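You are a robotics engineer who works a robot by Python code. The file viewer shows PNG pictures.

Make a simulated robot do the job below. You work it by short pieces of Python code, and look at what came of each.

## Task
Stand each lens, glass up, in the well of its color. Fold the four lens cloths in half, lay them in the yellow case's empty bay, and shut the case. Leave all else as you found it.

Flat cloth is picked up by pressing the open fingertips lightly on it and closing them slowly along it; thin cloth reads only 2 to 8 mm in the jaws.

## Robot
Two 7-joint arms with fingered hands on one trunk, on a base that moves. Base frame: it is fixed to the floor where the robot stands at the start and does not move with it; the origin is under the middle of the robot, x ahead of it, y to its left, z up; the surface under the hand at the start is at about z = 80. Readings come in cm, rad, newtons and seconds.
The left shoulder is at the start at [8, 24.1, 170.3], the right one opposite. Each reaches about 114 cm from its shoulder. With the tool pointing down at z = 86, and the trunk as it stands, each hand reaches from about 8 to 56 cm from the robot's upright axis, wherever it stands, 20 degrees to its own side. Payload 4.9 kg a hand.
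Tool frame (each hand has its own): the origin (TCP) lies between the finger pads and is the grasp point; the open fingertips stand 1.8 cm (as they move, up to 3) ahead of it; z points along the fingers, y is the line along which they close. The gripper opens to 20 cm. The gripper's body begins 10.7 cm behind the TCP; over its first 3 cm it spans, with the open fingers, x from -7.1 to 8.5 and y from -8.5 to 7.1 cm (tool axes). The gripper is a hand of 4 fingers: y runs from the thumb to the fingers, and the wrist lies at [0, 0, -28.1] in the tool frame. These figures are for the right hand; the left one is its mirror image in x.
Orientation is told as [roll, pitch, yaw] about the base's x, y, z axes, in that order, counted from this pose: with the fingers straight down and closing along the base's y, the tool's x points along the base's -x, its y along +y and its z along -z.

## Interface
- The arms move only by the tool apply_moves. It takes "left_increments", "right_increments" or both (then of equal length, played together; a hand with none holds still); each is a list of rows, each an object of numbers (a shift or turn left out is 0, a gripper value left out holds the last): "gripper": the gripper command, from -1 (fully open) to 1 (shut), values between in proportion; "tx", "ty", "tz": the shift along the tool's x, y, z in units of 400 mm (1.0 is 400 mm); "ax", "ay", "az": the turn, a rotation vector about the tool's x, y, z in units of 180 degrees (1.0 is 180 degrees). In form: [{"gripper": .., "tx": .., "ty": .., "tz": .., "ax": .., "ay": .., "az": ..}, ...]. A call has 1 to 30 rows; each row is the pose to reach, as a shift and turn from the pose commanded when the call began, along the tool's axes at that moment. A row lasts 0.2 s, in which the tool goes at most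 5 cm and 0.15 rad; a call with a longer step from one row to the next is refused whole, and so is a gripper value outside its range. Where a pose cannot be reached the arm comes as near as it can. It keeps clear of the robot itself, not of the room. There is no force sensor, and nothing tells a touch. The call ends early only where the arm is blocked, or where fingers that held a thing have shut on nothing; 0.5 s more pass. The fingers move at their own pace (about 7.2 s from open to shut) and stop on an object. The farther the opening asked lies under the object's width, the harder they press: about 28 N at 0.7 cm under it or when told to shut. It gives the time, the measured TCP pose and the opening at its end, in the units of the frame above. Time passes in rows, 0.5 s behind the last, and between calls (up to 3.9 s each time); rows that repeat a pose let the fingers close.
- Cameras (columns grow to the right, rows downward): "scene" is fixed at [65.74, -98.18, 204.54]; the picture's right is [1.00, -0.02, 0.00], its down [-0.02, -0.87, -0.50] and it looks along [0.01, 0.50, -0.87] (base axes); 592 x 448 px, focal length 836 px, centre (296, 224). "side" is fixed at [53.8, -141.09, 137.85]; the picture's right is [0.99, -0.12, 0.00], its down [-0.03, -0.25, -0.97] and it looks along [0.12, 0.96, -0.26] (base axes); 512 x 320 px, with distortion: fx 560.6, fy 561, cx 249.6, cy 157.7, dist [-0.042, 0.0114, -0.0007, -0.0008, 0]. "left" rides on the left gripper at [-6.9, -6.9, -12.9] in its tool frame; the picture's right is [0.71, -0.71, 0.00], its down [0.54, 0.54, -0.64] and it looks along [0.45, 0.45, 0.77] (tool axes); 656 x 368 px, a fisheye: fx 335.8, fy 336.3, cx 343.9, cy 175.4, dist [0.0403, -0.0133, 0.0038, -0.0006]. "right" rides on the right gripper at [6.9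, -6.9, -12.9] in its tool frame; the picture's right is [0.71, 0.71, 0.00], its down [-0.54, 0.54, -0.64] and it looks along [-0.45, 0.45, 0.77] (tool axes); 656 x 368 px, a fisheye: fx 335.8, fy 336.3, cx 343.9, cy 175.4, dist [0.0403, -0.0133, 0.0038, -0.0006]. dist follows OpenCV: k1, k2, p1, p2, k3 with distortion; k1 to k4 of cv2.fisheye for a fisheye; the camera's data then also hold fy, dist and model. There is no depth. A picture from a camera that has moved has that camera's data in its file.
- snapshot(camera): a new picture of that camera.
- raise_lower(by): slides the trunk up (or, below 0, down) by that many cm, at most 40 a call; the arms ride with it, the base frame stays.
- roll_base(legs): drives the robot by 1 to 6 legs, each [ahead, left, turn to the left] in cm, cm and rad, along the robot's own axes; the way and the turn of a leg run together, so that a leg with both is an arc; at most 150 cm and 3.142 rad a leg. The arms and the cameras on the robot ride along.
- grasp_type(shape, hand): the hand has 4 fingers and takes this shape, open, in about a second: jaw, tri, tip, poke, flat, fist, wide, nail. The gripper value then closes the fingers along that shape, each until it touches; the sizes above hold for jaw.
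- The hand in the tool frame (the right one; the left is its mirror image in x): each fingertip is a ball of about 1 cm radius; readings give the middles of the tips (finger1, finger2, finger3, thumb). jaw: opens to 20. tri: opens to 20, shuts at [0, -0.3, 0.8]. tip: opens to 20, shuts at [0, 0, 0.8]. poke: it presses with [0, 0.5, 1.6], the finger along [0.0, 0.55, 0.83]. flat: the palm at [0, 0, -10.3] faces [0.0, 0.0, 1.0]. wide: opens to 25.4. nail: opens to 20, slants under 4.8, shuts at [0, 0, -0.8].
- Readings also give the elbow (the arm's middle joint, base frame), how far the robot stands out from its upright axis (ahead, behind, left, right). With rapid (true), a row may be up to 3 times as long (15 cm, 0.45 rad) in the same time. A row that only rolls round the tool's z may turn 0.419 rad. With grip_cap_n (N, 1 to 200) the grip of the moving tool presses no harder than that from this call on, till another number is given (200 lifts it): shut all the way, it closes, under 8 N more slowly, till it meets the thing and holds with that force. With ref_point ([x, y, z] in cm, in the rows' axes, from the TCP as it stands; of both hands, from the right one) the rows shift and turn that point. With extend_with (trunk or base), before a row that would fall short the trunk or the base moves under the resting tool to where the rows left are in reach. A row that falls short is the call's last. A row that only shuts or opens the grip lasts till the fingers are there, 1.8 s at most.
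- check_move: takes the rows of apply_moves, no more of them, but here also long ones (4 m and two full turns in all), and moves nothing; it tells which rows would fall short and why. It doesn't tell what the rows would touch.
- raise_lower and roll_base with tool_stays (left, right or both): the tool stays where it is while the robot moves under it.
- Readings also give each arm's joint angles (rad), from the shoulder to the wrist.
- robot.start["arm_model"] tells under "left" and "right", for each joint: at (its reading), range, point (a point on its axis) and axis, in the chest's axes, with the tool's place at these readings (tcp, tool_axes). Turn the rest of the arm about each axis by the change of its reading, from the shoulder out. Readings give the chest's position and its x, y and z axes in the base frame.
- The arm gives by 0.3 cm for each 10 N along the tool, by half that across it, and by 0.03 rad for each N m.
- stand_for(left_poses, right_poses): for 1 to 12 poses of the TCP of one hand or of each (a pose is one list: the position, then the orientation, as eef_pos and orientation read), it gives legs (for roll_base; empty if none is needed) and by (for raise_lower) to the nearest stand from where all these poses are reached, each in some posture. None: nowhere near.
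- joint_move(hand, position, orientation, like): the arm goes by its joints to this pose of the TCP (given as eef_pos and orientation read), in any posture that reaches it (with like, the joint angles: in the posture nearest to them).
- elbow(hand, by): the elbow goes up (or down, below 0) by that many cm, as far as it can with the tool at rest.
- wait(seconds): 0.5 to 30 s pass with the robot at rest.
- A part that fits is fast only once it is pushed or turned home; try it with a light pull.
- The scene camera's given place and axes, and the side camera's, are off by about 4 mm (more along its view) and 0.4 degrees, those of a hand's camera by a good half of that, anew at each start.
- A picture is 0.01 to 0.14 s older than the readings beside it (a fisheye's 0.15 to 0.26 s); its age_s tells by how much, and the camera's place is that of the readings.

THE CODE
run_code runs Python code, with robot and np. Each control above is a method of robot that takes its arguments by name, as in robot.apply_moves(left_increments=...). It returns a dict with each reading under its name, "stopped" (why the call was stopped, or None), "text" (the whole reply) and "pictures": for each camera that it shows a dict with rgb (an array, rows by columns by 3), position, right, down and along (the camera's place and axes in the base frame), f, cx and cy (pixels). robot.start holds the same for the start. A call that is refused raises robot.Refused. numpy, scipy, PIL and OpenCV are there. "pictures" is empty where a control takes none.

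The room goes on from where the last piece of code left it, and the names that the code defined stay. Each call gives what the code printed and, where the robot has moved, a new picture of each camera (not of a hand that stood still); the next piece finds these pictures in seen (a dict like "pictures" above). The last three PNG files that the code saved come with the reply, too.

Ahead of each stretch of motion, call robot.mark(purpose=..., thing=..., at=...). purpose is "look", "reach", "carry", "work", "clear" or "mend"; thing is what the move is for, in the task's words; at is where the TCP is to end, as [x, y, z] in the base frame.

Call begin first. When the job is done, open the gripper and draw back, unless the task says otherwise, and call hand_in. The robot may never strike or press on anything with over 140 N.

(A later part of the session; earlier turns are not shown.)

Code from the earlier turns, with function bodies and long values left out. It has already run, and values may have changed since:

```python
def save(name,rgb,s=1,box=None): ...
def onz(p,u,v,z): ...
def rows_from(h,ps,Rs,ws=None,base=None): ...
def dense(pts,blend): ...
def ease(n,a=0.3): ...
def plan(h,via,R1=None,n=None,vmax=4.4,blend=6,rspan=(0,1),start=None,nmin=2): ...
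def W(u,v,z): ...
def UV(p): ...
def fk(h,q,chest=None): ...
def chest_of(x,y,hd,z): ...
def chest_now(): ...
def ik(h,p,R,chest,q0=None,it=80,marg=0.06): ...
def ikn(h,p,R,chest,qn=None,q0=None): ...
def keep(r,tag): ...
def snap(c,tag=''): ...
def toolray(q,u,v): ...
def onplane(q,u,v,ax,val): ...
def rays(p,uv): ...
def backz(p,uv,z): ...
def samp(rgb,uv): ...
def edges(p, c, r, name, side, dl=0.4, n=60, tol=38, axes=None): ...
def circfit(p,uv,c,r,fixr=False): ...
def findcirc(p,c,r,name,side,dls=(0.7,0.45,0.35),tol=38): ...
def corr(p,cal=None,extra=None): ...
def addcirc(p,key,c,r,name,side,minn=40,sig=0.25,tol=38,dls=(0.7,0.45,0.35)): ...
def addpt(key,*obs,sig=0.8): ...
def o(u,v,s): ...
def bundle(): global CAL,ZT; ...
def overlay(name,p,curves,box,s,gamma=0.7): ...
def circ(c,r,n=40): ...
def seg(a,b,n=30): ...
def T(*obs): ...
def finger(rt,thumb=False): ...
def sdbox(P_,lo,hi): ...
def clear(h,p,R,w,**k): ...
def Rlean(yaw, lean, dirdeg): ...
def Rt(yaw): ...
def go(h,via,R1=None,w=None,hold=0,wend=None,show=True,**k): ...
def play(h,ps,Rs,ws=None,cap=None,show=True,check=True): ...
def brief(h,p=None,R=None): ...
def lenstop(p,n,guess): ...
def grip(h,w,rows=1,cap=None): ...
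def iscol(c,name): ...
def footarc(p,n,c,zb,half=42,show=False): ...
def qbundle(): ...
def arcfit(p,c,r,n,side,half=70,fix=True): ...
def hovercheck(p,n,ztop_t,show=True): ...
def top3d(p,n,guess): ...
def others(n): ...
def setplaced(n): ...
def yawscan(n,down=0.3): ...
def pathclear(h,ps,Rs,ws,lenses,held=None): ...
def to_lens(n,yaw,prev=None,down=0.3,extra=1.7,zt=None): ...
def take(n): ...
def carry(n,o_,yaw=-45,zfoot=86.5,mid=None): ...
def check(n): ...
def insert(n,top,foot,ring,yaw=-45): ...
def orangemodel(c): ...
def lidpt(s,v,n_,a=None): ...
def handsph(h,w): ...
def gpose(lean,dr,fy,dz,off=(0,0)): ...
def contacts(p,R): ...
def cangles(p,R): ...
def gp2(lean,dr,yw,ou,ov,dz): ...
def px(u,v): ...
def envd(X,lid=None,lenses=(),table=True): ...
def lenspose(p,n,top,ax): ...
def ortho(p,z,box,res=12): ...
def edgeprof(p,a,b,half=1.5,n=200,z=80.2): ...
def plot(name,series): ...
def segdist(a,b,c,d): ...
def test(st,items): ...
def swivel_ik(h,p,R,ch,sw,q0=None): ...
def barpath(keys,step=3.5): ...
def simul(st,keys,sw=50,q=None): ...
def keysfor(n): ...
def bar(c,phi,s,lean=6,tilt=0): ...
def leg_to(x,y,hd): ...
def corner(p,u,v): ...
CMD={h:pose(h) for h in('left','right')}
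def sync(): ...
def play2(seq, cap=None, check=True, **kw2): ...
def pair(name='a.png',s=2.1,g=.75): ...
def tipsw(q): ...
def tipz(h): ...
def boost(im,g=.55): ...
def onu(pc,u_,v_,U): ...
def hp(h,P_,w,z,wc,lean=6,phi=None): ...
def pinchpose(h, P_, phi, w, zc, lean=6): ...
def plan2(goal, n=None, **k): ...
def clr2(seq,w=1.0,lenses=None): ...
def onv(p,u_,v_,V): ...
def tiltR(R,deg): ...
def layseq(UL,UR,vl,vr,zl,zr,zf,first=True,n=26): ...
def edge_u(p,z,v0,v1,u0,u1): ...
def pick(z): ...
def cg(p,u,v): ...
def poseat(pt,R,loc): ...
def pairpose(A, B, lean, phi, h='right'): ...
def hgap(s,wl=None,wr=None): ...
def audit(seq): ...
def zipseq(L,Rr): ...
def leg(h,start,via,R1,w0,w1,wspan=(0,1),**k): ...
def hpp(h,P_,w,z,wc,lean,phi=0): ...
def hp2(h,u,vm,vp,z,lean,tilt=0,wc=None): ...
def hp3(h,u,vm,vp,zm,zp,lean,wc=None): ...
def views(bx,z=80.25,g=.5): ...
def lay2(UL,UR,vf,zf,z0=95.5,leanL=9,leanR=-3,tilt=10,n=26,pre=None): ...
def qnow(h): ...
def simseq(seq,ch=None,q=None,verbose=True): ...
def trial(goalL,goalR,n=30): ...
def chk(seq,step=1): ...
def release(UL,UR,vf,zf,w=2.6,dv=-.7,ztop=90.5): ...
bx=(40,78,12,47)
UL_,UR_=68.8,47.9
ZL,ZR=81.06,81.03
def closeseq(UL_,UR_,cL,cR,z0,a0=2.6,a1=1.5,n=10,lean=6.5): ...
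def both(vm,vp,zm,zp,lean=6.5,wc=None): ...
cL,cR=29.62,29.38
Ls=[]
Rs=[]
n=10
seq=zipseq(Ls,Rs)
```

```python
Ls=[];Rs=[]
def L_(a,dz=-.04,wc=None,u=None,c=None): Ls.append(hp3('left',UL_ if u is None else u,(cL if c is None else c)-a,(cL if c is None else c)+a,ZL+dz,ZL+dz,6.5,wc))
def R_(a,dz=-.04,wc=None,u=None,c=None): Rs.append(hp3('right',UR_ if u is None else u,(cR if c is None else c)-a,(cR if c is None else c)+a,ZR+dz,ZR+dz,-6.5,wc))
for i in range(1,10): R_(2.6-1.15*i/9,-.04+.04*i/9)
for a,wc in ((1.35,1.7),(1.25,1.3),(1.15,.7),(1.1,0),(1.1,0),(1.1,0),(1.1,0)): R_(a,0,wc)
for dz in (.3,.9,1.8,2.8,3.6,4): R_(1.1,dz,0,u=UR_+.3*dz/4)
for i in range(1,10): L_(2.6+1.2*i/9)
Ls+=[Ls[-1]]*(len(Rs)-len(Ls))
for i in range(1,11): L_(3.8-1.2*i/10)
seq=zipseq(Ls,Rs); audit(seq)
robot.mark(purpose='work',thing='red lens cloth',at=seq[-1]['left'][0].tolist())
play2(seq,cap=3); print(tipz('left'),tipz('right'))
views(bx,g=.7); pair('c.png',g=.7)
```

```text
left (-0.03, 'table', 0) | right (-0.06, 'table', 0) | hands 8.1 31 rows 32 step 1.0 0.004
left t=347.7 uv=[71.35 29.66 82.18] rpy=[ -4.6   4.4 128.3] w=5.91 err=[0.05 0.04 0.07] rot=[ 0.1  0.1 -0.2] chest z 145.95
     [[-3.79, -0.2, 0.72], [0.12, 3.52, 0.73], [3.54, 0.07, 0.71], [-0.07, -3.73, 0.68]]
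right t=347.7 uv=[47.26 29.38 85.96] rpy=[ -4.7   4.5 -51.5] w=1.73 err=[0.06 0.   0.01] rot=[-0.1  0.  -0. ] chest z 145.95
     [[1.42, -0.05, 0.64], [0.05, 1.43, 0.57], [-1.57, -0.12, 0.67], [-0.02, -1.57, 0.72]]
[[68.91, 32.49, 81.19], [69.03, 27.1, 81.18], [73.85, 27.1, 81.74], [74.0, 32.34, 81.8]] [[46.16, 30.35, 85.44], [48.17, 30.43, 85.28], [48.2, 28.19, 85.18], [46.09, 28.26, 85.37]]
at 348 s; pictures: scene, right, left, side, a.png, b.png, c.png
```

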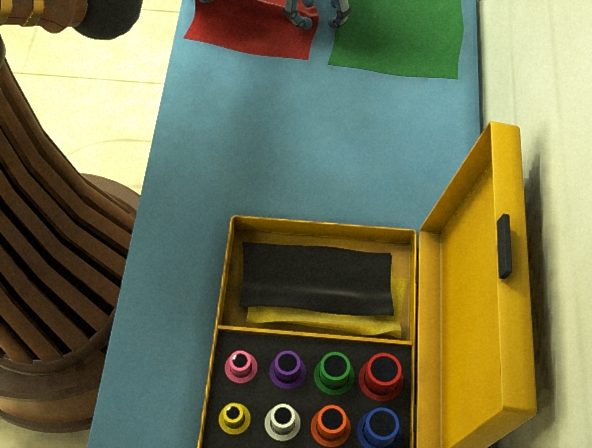

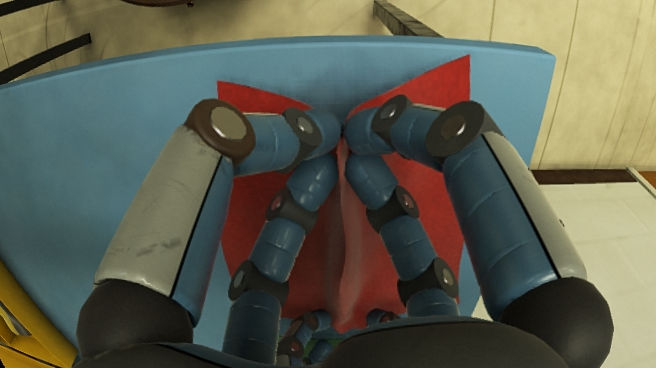

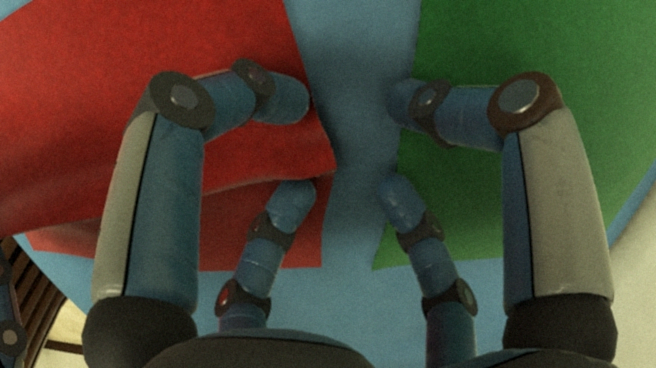

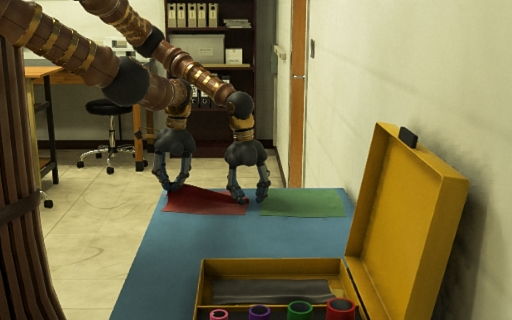

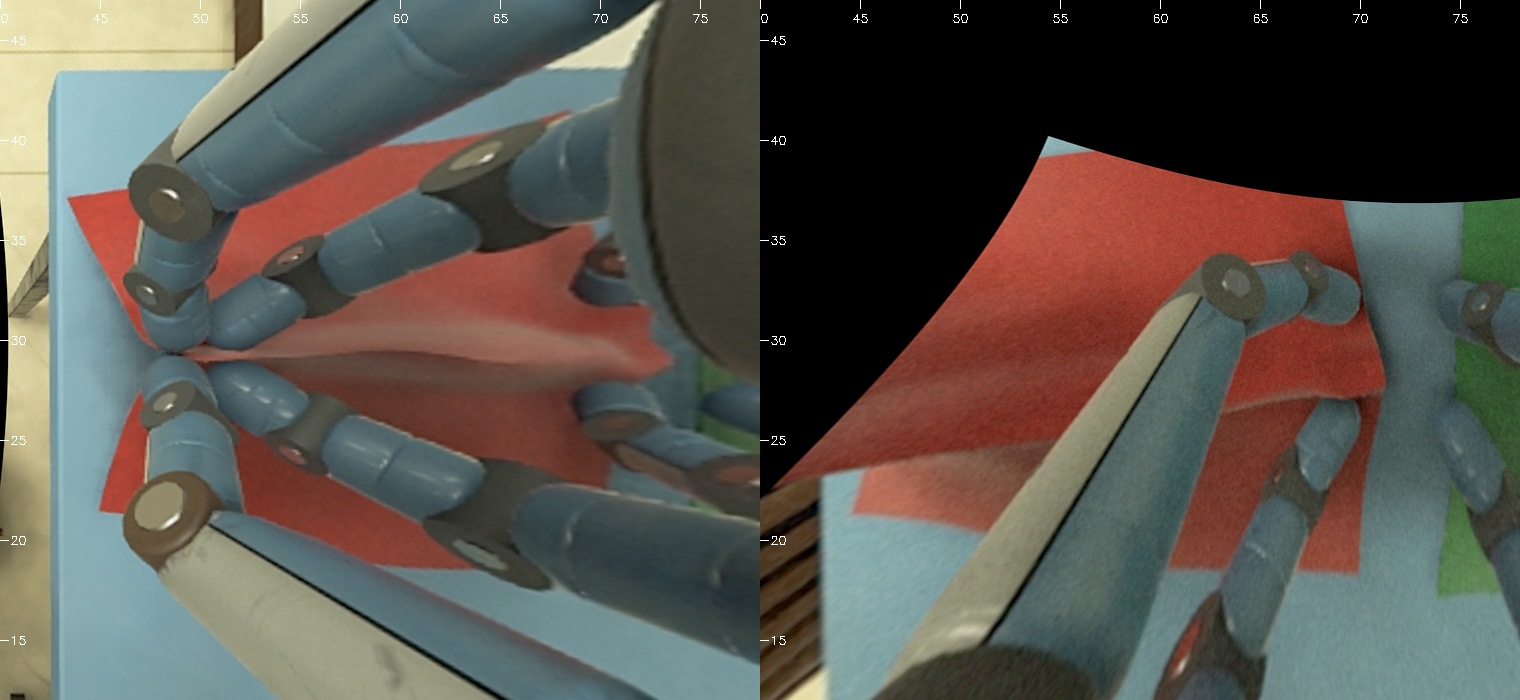

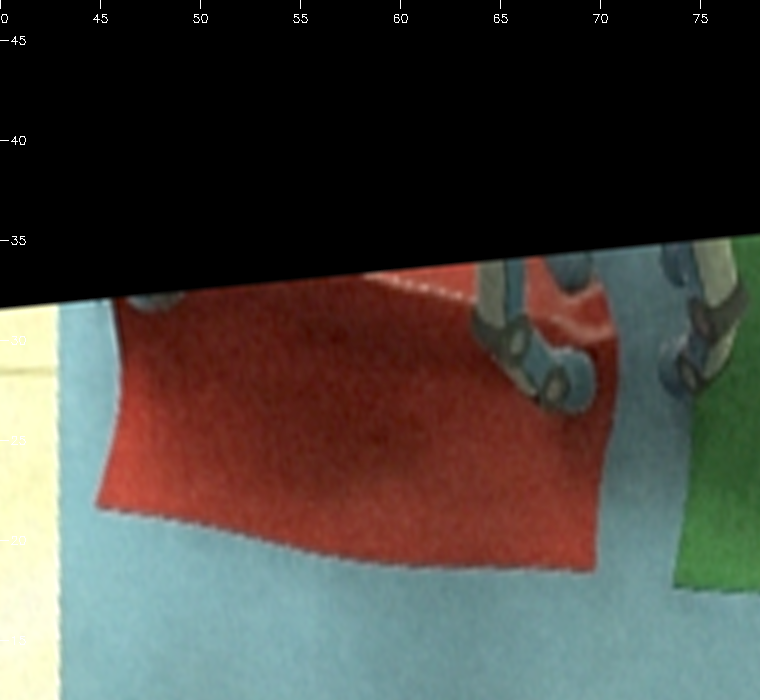

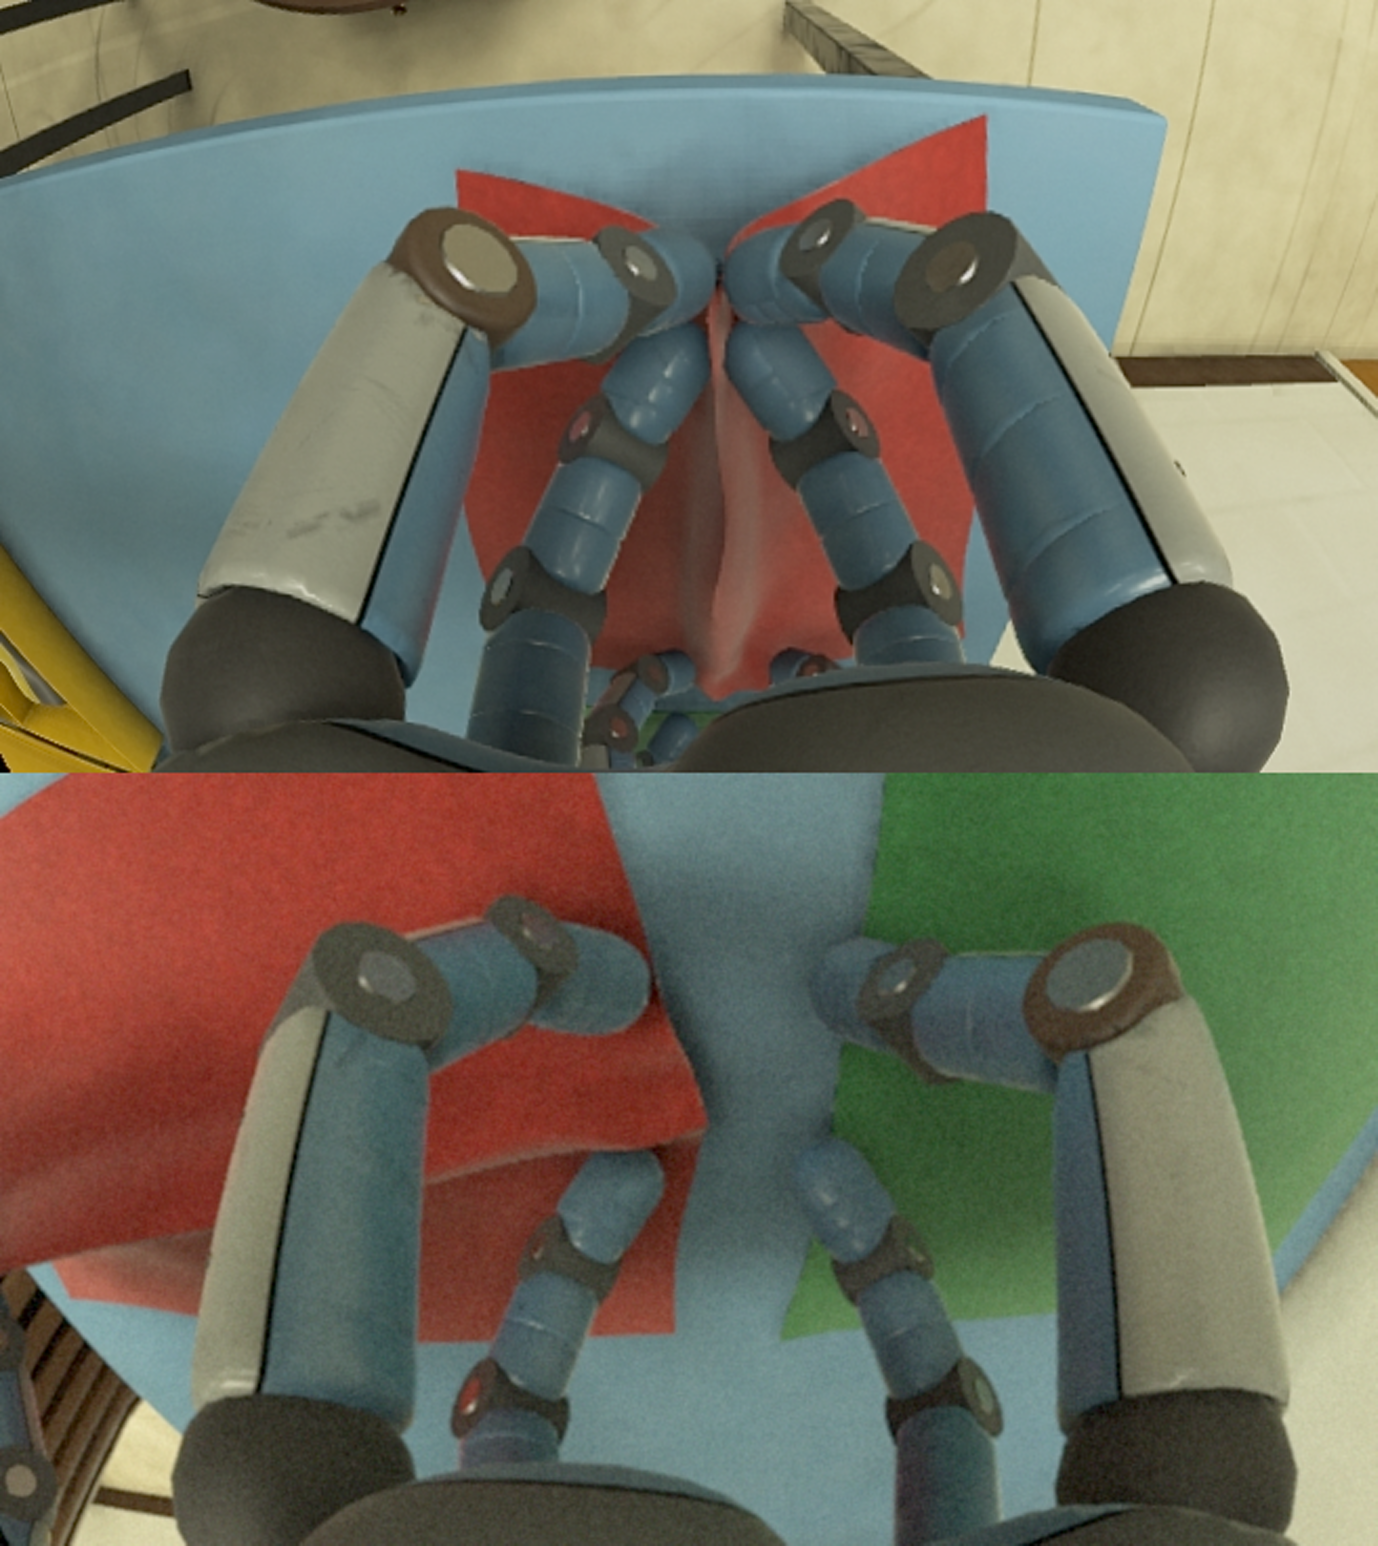

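```python
Ls=[];Rs=[]
for i in range(1,11): L_(2.6-1.15*i/10,-.04+.04*i/10,c=cL-.3*i/10)
for a,wc in ((1.35,1.7),(1.25,1.3),(1.15,.7),(1.1,0),(1.1,0),(1.1,0),(1.1,0),(1.1,0)): L_(a,0,wc,c=cL-.3)
for dz in (.3,.9,1.8,2.9,4): L_(1.1,dz,0,c=cL-.3,u=UL_+.3*dz/4)
Rs=[(CMD['right'][0],CMD['right'][1],0)]*len(Ls)
seq=zipseq(Ls,Rs)
robot.mark(purpose='work',thing='red lens cloth',at=seq[-1]['left'][0].tolist())
play2(seq,cap=3); print(tipz('left'),tipz('right'))
pair('c.png',g=.7)
sd=snap('side'); save('a.png',boost(sd['rgb'],.8),7,(135,160,285,230))
```

```text
left t=363.3 uv=[70.15 29.27 85.99] rpy=[ -4.6   4.6 128.4] w=0.0 err=[ 0.05 -0.05  0.01] rot=[-0.   0.  -0.1] chest z 145.9
     [[-1.21, 0.09, 1.21], [-0.12, 1.01, 1.3], [1.13, 0.01, 1.46], [0.05, -1.05, 1.36]]
right t=363.3 uv=[47.29 29.39 85.97] rpy=[ -4.7   4.4 -51.5] w=1.73 err=[0.09 0.01 0.02] rot=[-0.2 -0.  -0. ] chest z 145.9
     [[1.42, -0.05, 0.64], [0.05, 1.43, 0.57], [-1.57, -0.12, 0.67], [-0.02, -1.57, 0.72]]
[[69.38, 30.07, 84.68], [69.5, 28.65, 84.61], [71.1, 28.47, 84.63], [71.08, 29.98, 84.73]] [[46.19, 30.35, 85.45], [48.2, 30.43, 85.29], [48.23, 28.19, 85.19], [46.12, 28.26, 85.38]]
at 364 s; pictures: scene, left, side, c.png, a.png
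```

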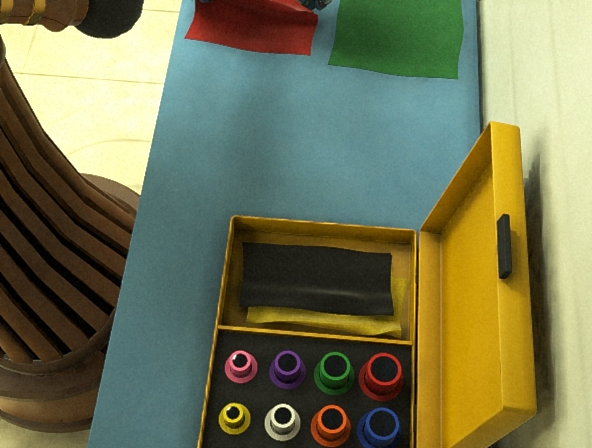

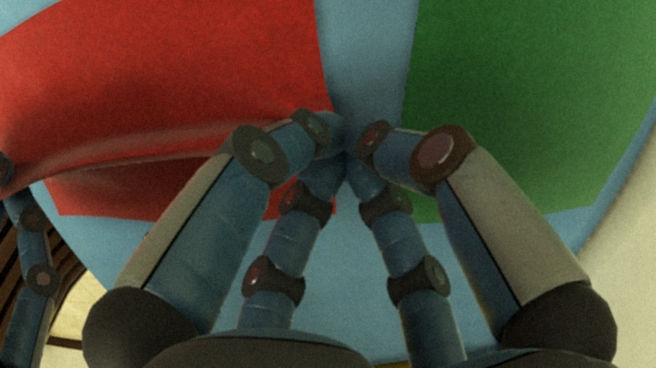

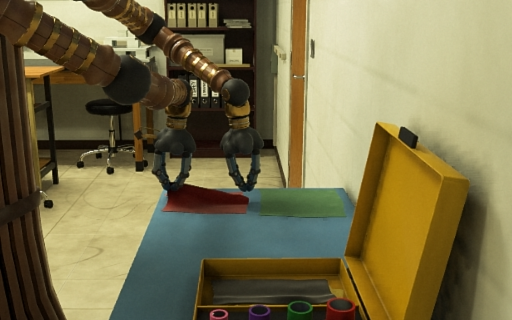

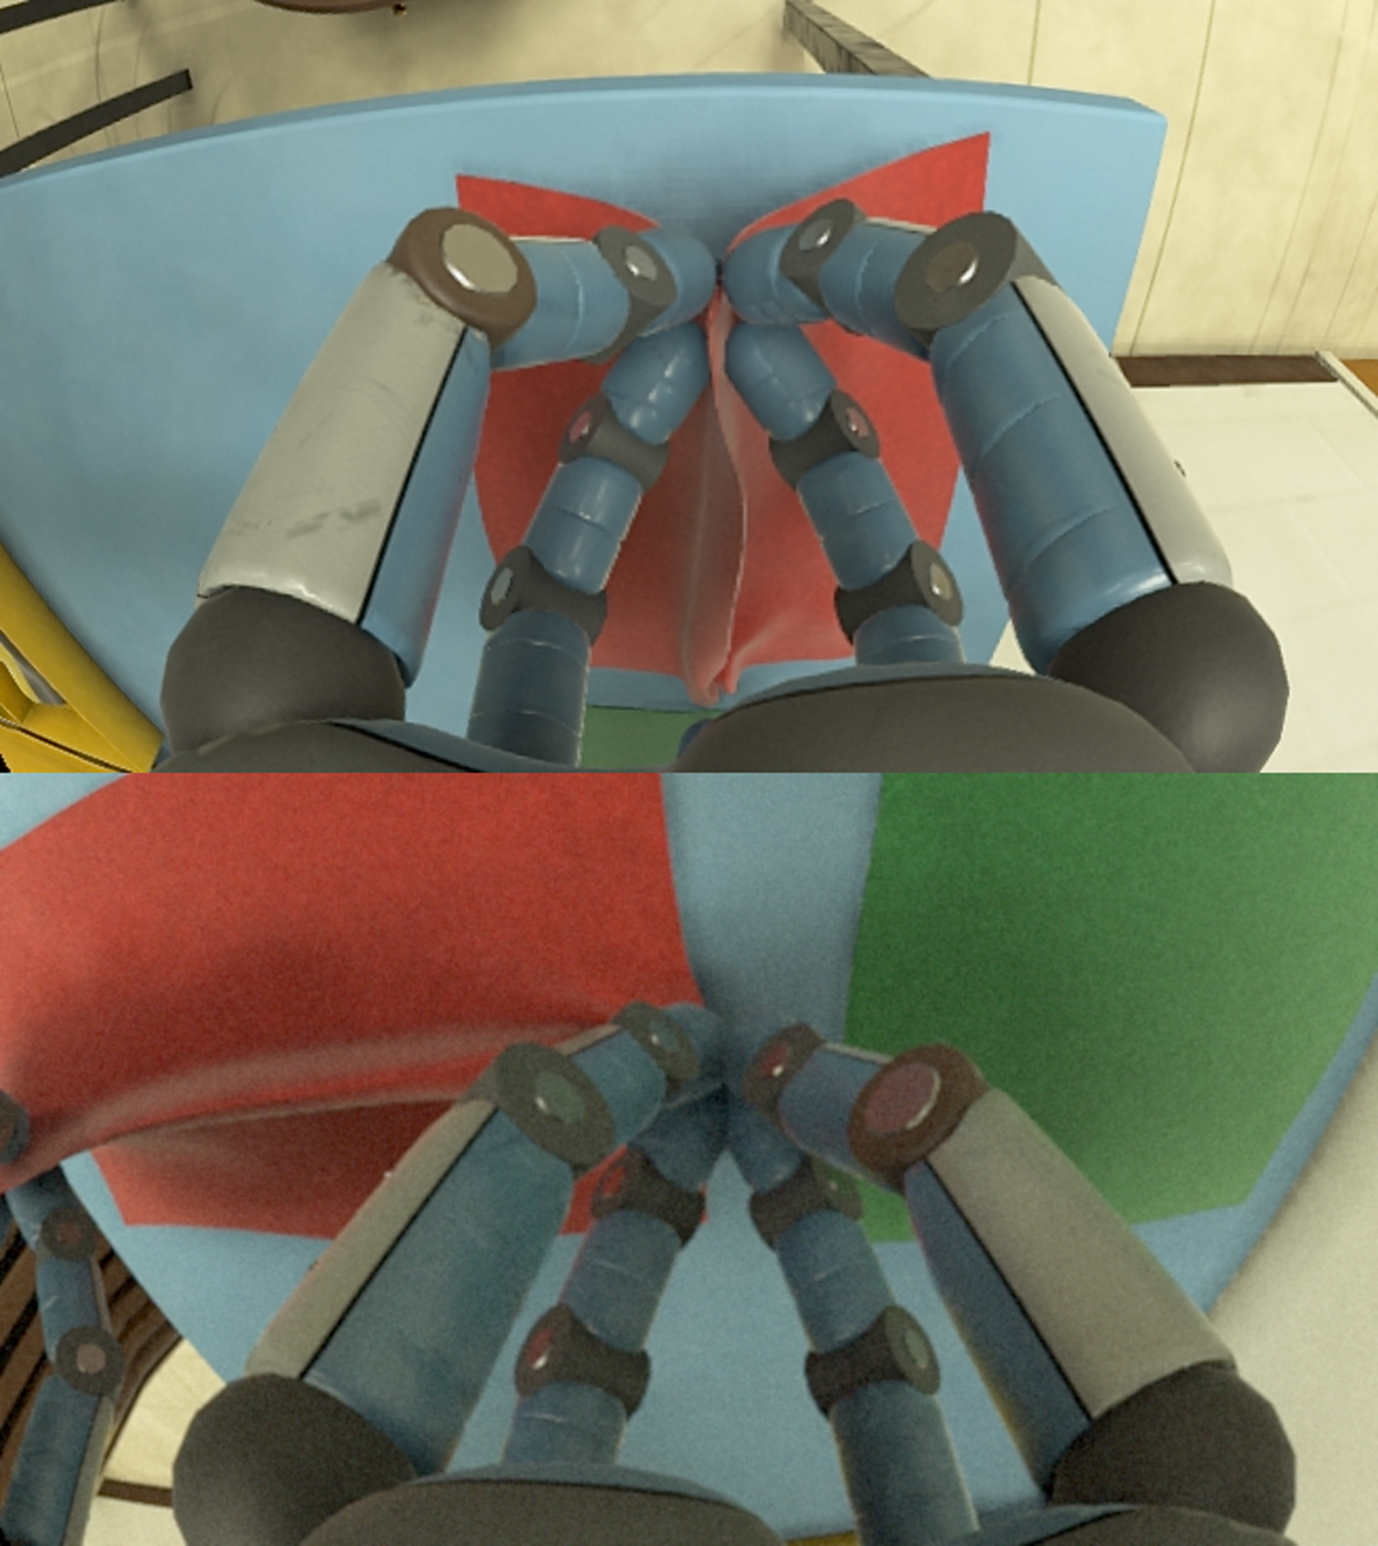

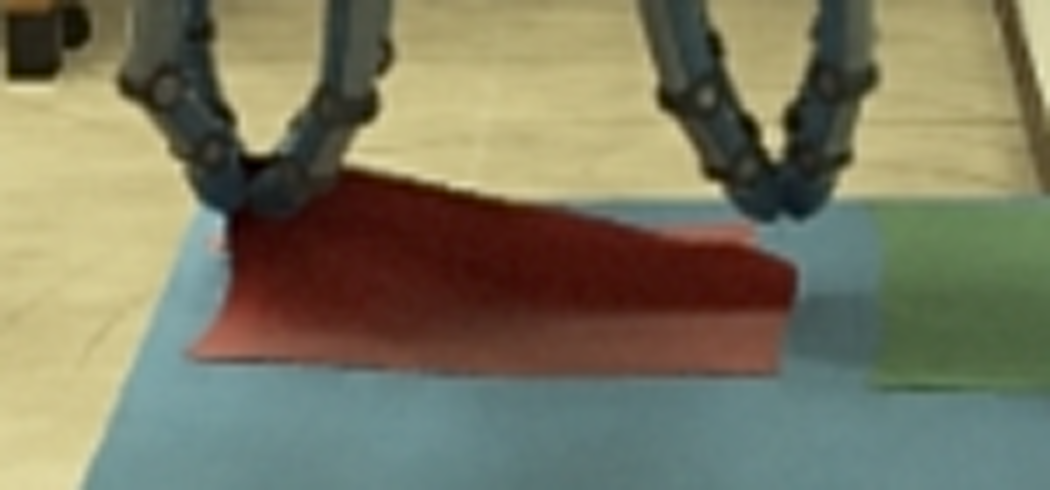

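```python
Ls=[];Rs=[]
n=9
for i in range(1,n+1):
    f=i/n; L_(1.1+1.9*f,4-1.2*f,None,c=cL-.3,u=UL_+.3-.9*f)
seq=[{'left':a} for a in Ls]
robot.mark(purpose='mend',thing='red lens cloth',at=seq[-1]['left'][0].tolist())
play2(seq,cap=3); print(tipz('left'))
pl=snap('left'); pr=snap('right')
save('c.png',boost(pl['rgb'],.7),3.5,(130,20,460,290))
save('a.png',boost(pr['rgb'],.7),8,(270,250,430,368))
sd=snap('side'); save('b.png',boost(sd['rgb'],.8),7,(135,160,285,230))
```

```text
left t=366.4 uv=[71.15 29.33 85.01] rpy=[ -4.6   4.6 128.4] w=6.51 err=[0.06 0.01 0.02] rot=[-0.   0.  -0.1] chest z 145.91
     [[-4.22, -0.03, 0.77], [-0.01, 4.23, 0.85], [4.22, -0.07, 0.79], [-0.01, -4.21, 0.78]]
[[68.3, 32.35, 83.91], [68.26, 26.36, 83.83], [74.25, 26.39, 84.57], [74.2, 32.31, 84.57]]
at 366 s; pictures: scene, left, side, c.png, a.png, b.png
```

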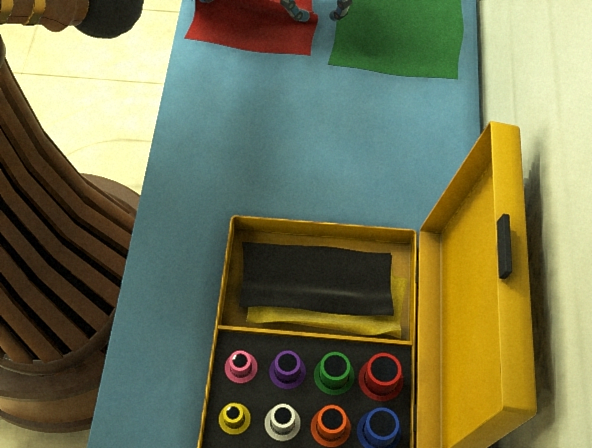

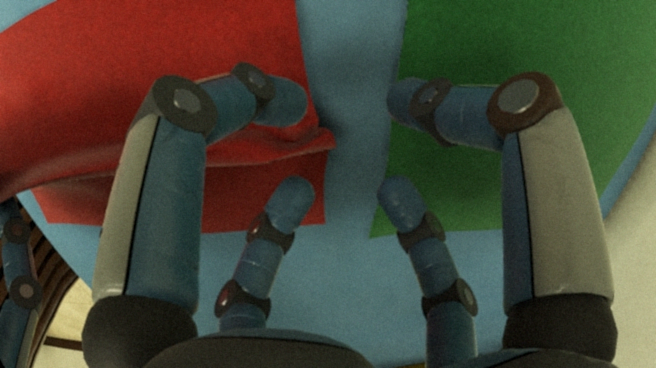

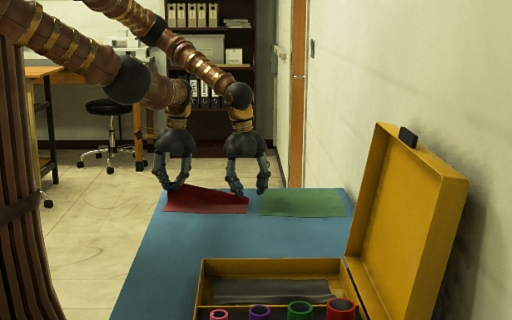

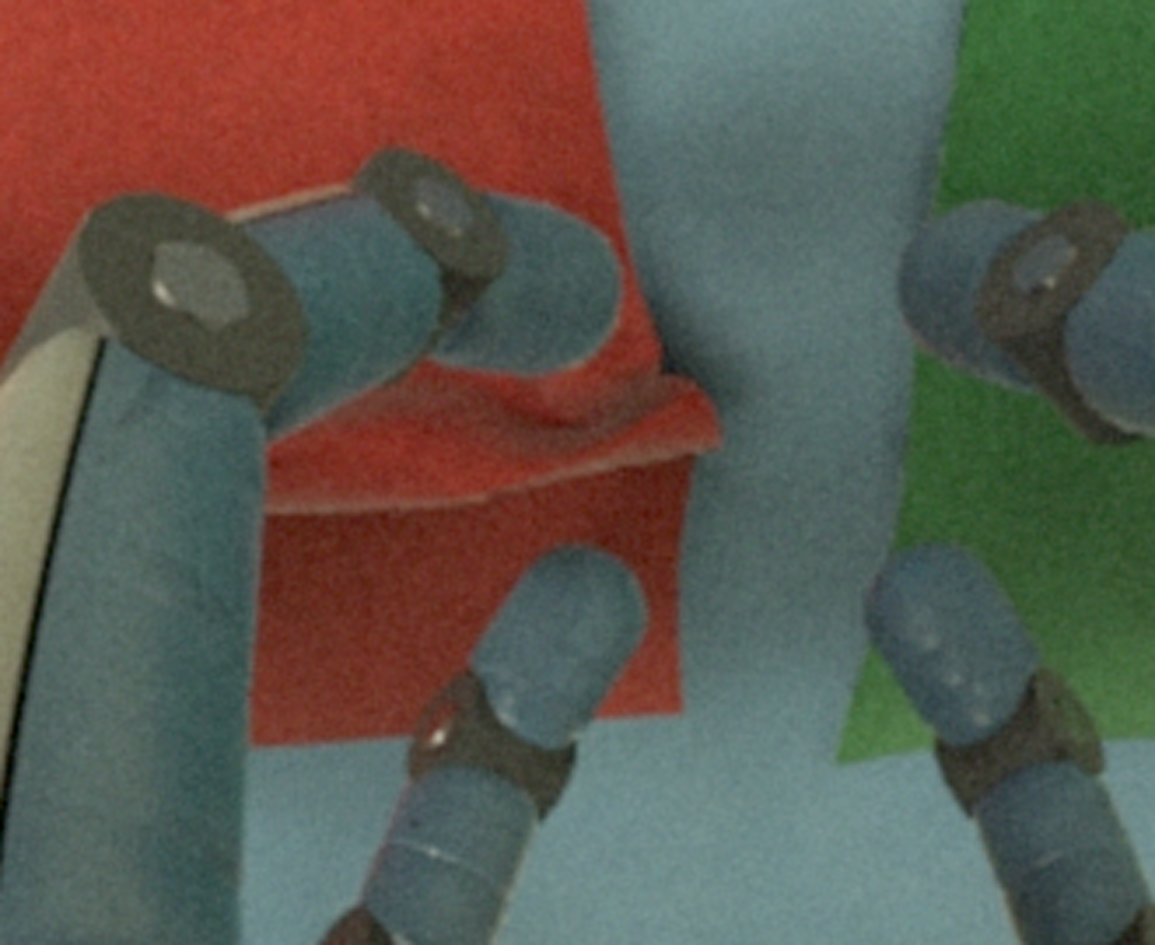

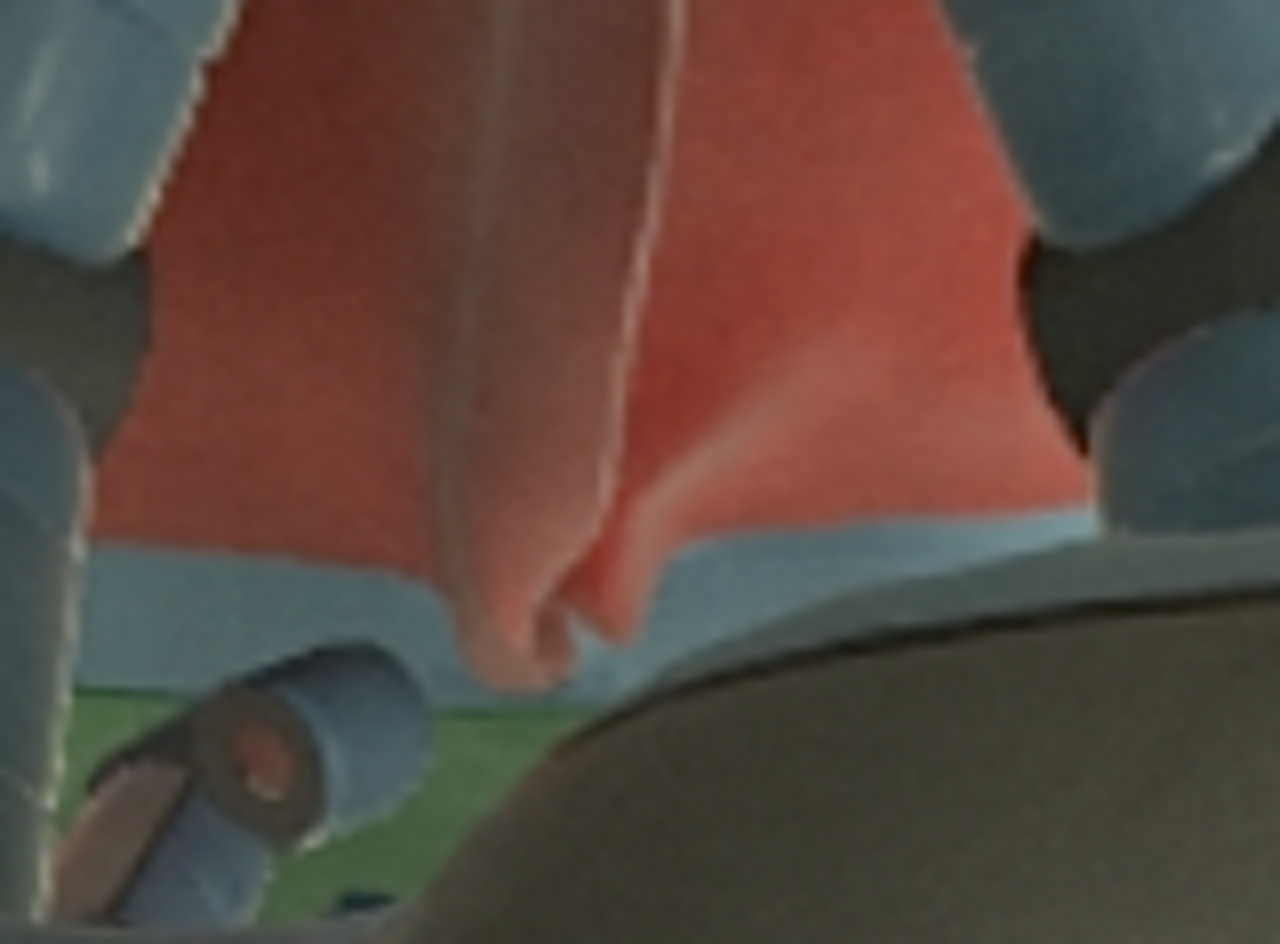

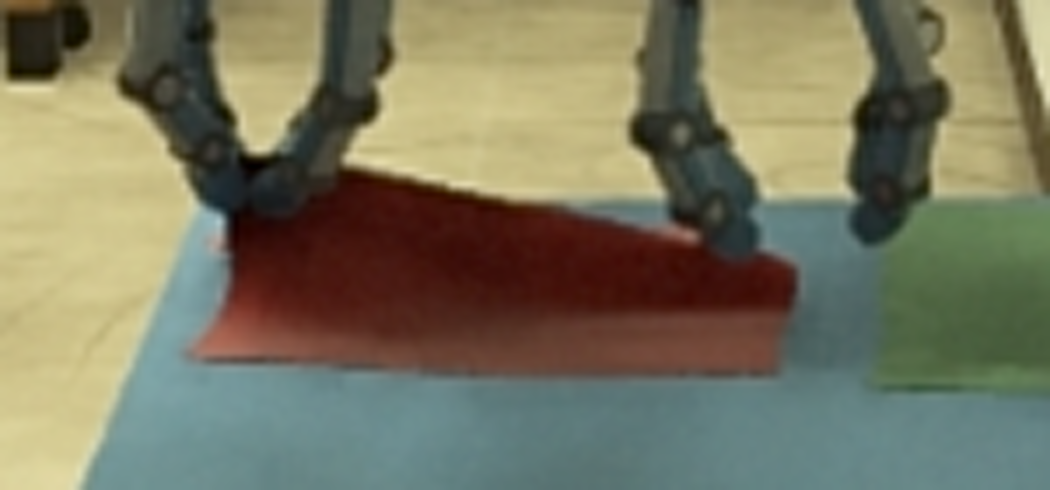

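```python
for px_ in [(605,520),(540,610),(530,680),(625,635),(440,480),(650,250)]:
    a=(270+px_[0]/8,250+px_[1]/8)
    print(px_,[UV(onz(corr(pr),*a,z)).round(1).tolist() for z in (80.3,82,83)])
for px_ in [(270,508),(450,500),(600,468),(718,440)]:
    a=(130+px_[0]/3.5,20+px_[1]/3.5)
    print('L',px_,[UV(onz(corr(pl),*a,z)).round(1).tolist() for z in (82,82.5,83,83.5)])
views(bx,g=.7)
```

```text
(605, 520) [[69.7, 29.5, 80.3], [67.0, 29.5, 82.0], [65.5, 29.5, 83.0]]
(540, 610) [[72.0, 28.6, 80.3], [69.1, 28.7, 82.0], [67.5, 28.8, 83.0]]
(530, 680) [[74.0, 28.5, 80.3], [71.0, 28.6, 82.0], [69.2, 28.6, 83.0]]
(625, 635) [[72.7, 29.8, 80.3], [69.8, 29.8, 82.0], [68.1, 29.8, 83.0]]
(440, 480) [[68.7, 27.4, 80.3], [66.1, 27.6, 82.0], [64.6, 27.7, 83.0]]
(650, 250) [[63.9, 30.1, 80.3], [61.7, 30.0, 82.0], [60.5, 30.0, 83.0]]
L (270, 508) [[63.4, 27.5, 82.0], [63.6, 27.8, 82.5], [63.8, 28.2, 83.0], [64.0, 28.6, 83.5]]
L (450, 500) [[66.6, 27.3, 82.0], [66.7, 27.7, 82.5], [66.8, 28.1, 83.0], [66.9, 28.4, 83.5]]
L (600, 468) [[69.2, 27.7, 82.0], [69.2, 28.1, 82.5], [69.2, 28.5, 83.0], [69.2, 28.8, 83.5]]
L (718, 440) [[71.1, 28.1, 82.0], [71.1, 28.5, 82.5], [71.1, 28.8, 83.0], [71.0, 29.2, 83.5]]
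at 366 s; pictures: a.png, b.png
```

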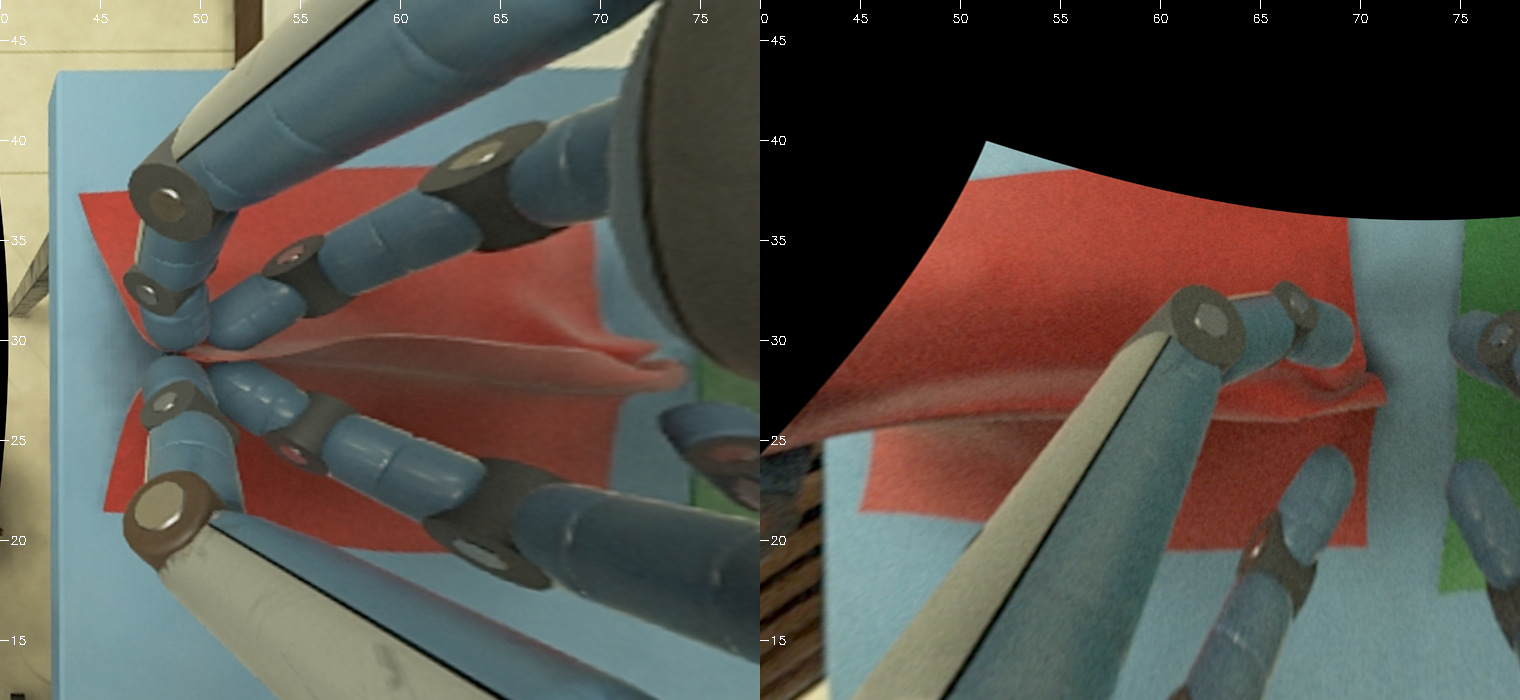

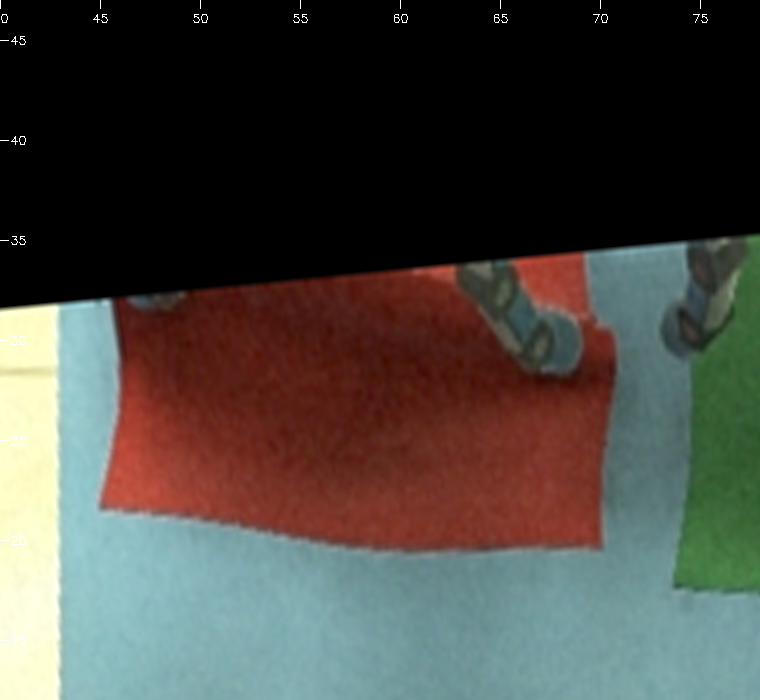

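```python
Ls=[];Rs=[]
uL=67.0;c_=28.9
for a,dz,u in ((2.8,2.2,67.7),(2.6,1.4,67.3),(2.4,.7,67.1),(2.2,.3,uL),(2.0,.25,uL),(1.8,.25,uL),(1.6,.25,uL),(1.45,.25,uL)): L_(a,dz,None,u=u,c=c_)
for a,wc in ((1.35,1.6),(1.25,1.1),(1.15,0),(1.1,0)): L_(a,.25,wc,u=uL,c=c_)
for dz in (.5,1.1,2,3.1,4): L_(1.1,dz,0,c=c_+.1*dz,u=uL+.3*dz/4)
seq=[{'left':a} for a in Ls]
robot.mark(purpose='mend',thing='red lens cloth',at=seq[-1]['left'][0].tolist())
r=play2(seq[:12],cap=3); print(tipz('left'))
r=play2(seq[12:],cap=3); print(tipz('left'))
pair('c.png',g=.7)
sd=snap('side'); save('a.png',boost(sd['rgb'],.8),7,(135,160,285,230))
```

```text
left t=369.3 uv=[68.11 28.9  82.26] rpy=[ -4.6   4.6 128.3] w=1.7 err=[ 0.11 -0.    0.03] rot=[-0.   0.  -0.2] chest z 145.91
     [[-1.31, 0.01, 0.71], [0.17, 1.67, 0.74], [1.42, 0.01, 0.69], [0.06, -1.69, 0.66]]
[[67.27, 29.82, 81.45], [67.13, 27.6, 81.41], [69.17, 27.88, 81.69], [69.42, 30.05, 81.74]]
left t=370.7 uv=[68.36 29.27 85.98] rpy=[ -4.6   4.6 128.4] w=1.67 err=[ 0.06 -0.03  0.  ] rot=[-0.   0.  -0.1] chest z 145.91
     [[-1.33, -0.04, 0.64], [0.17, 1.67, 0.74], [1.37, 0.07, 0.73], [0.06, -1.69, 0.66]]
[[67.53, 30.24, 85.24], [67.39, 27.97, 85.13], [69.35, 28.25, 85.36], [69.67, 30.42, 85.46]]
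at 371 s; pictures: scene, left, side, c.png, a.png
```

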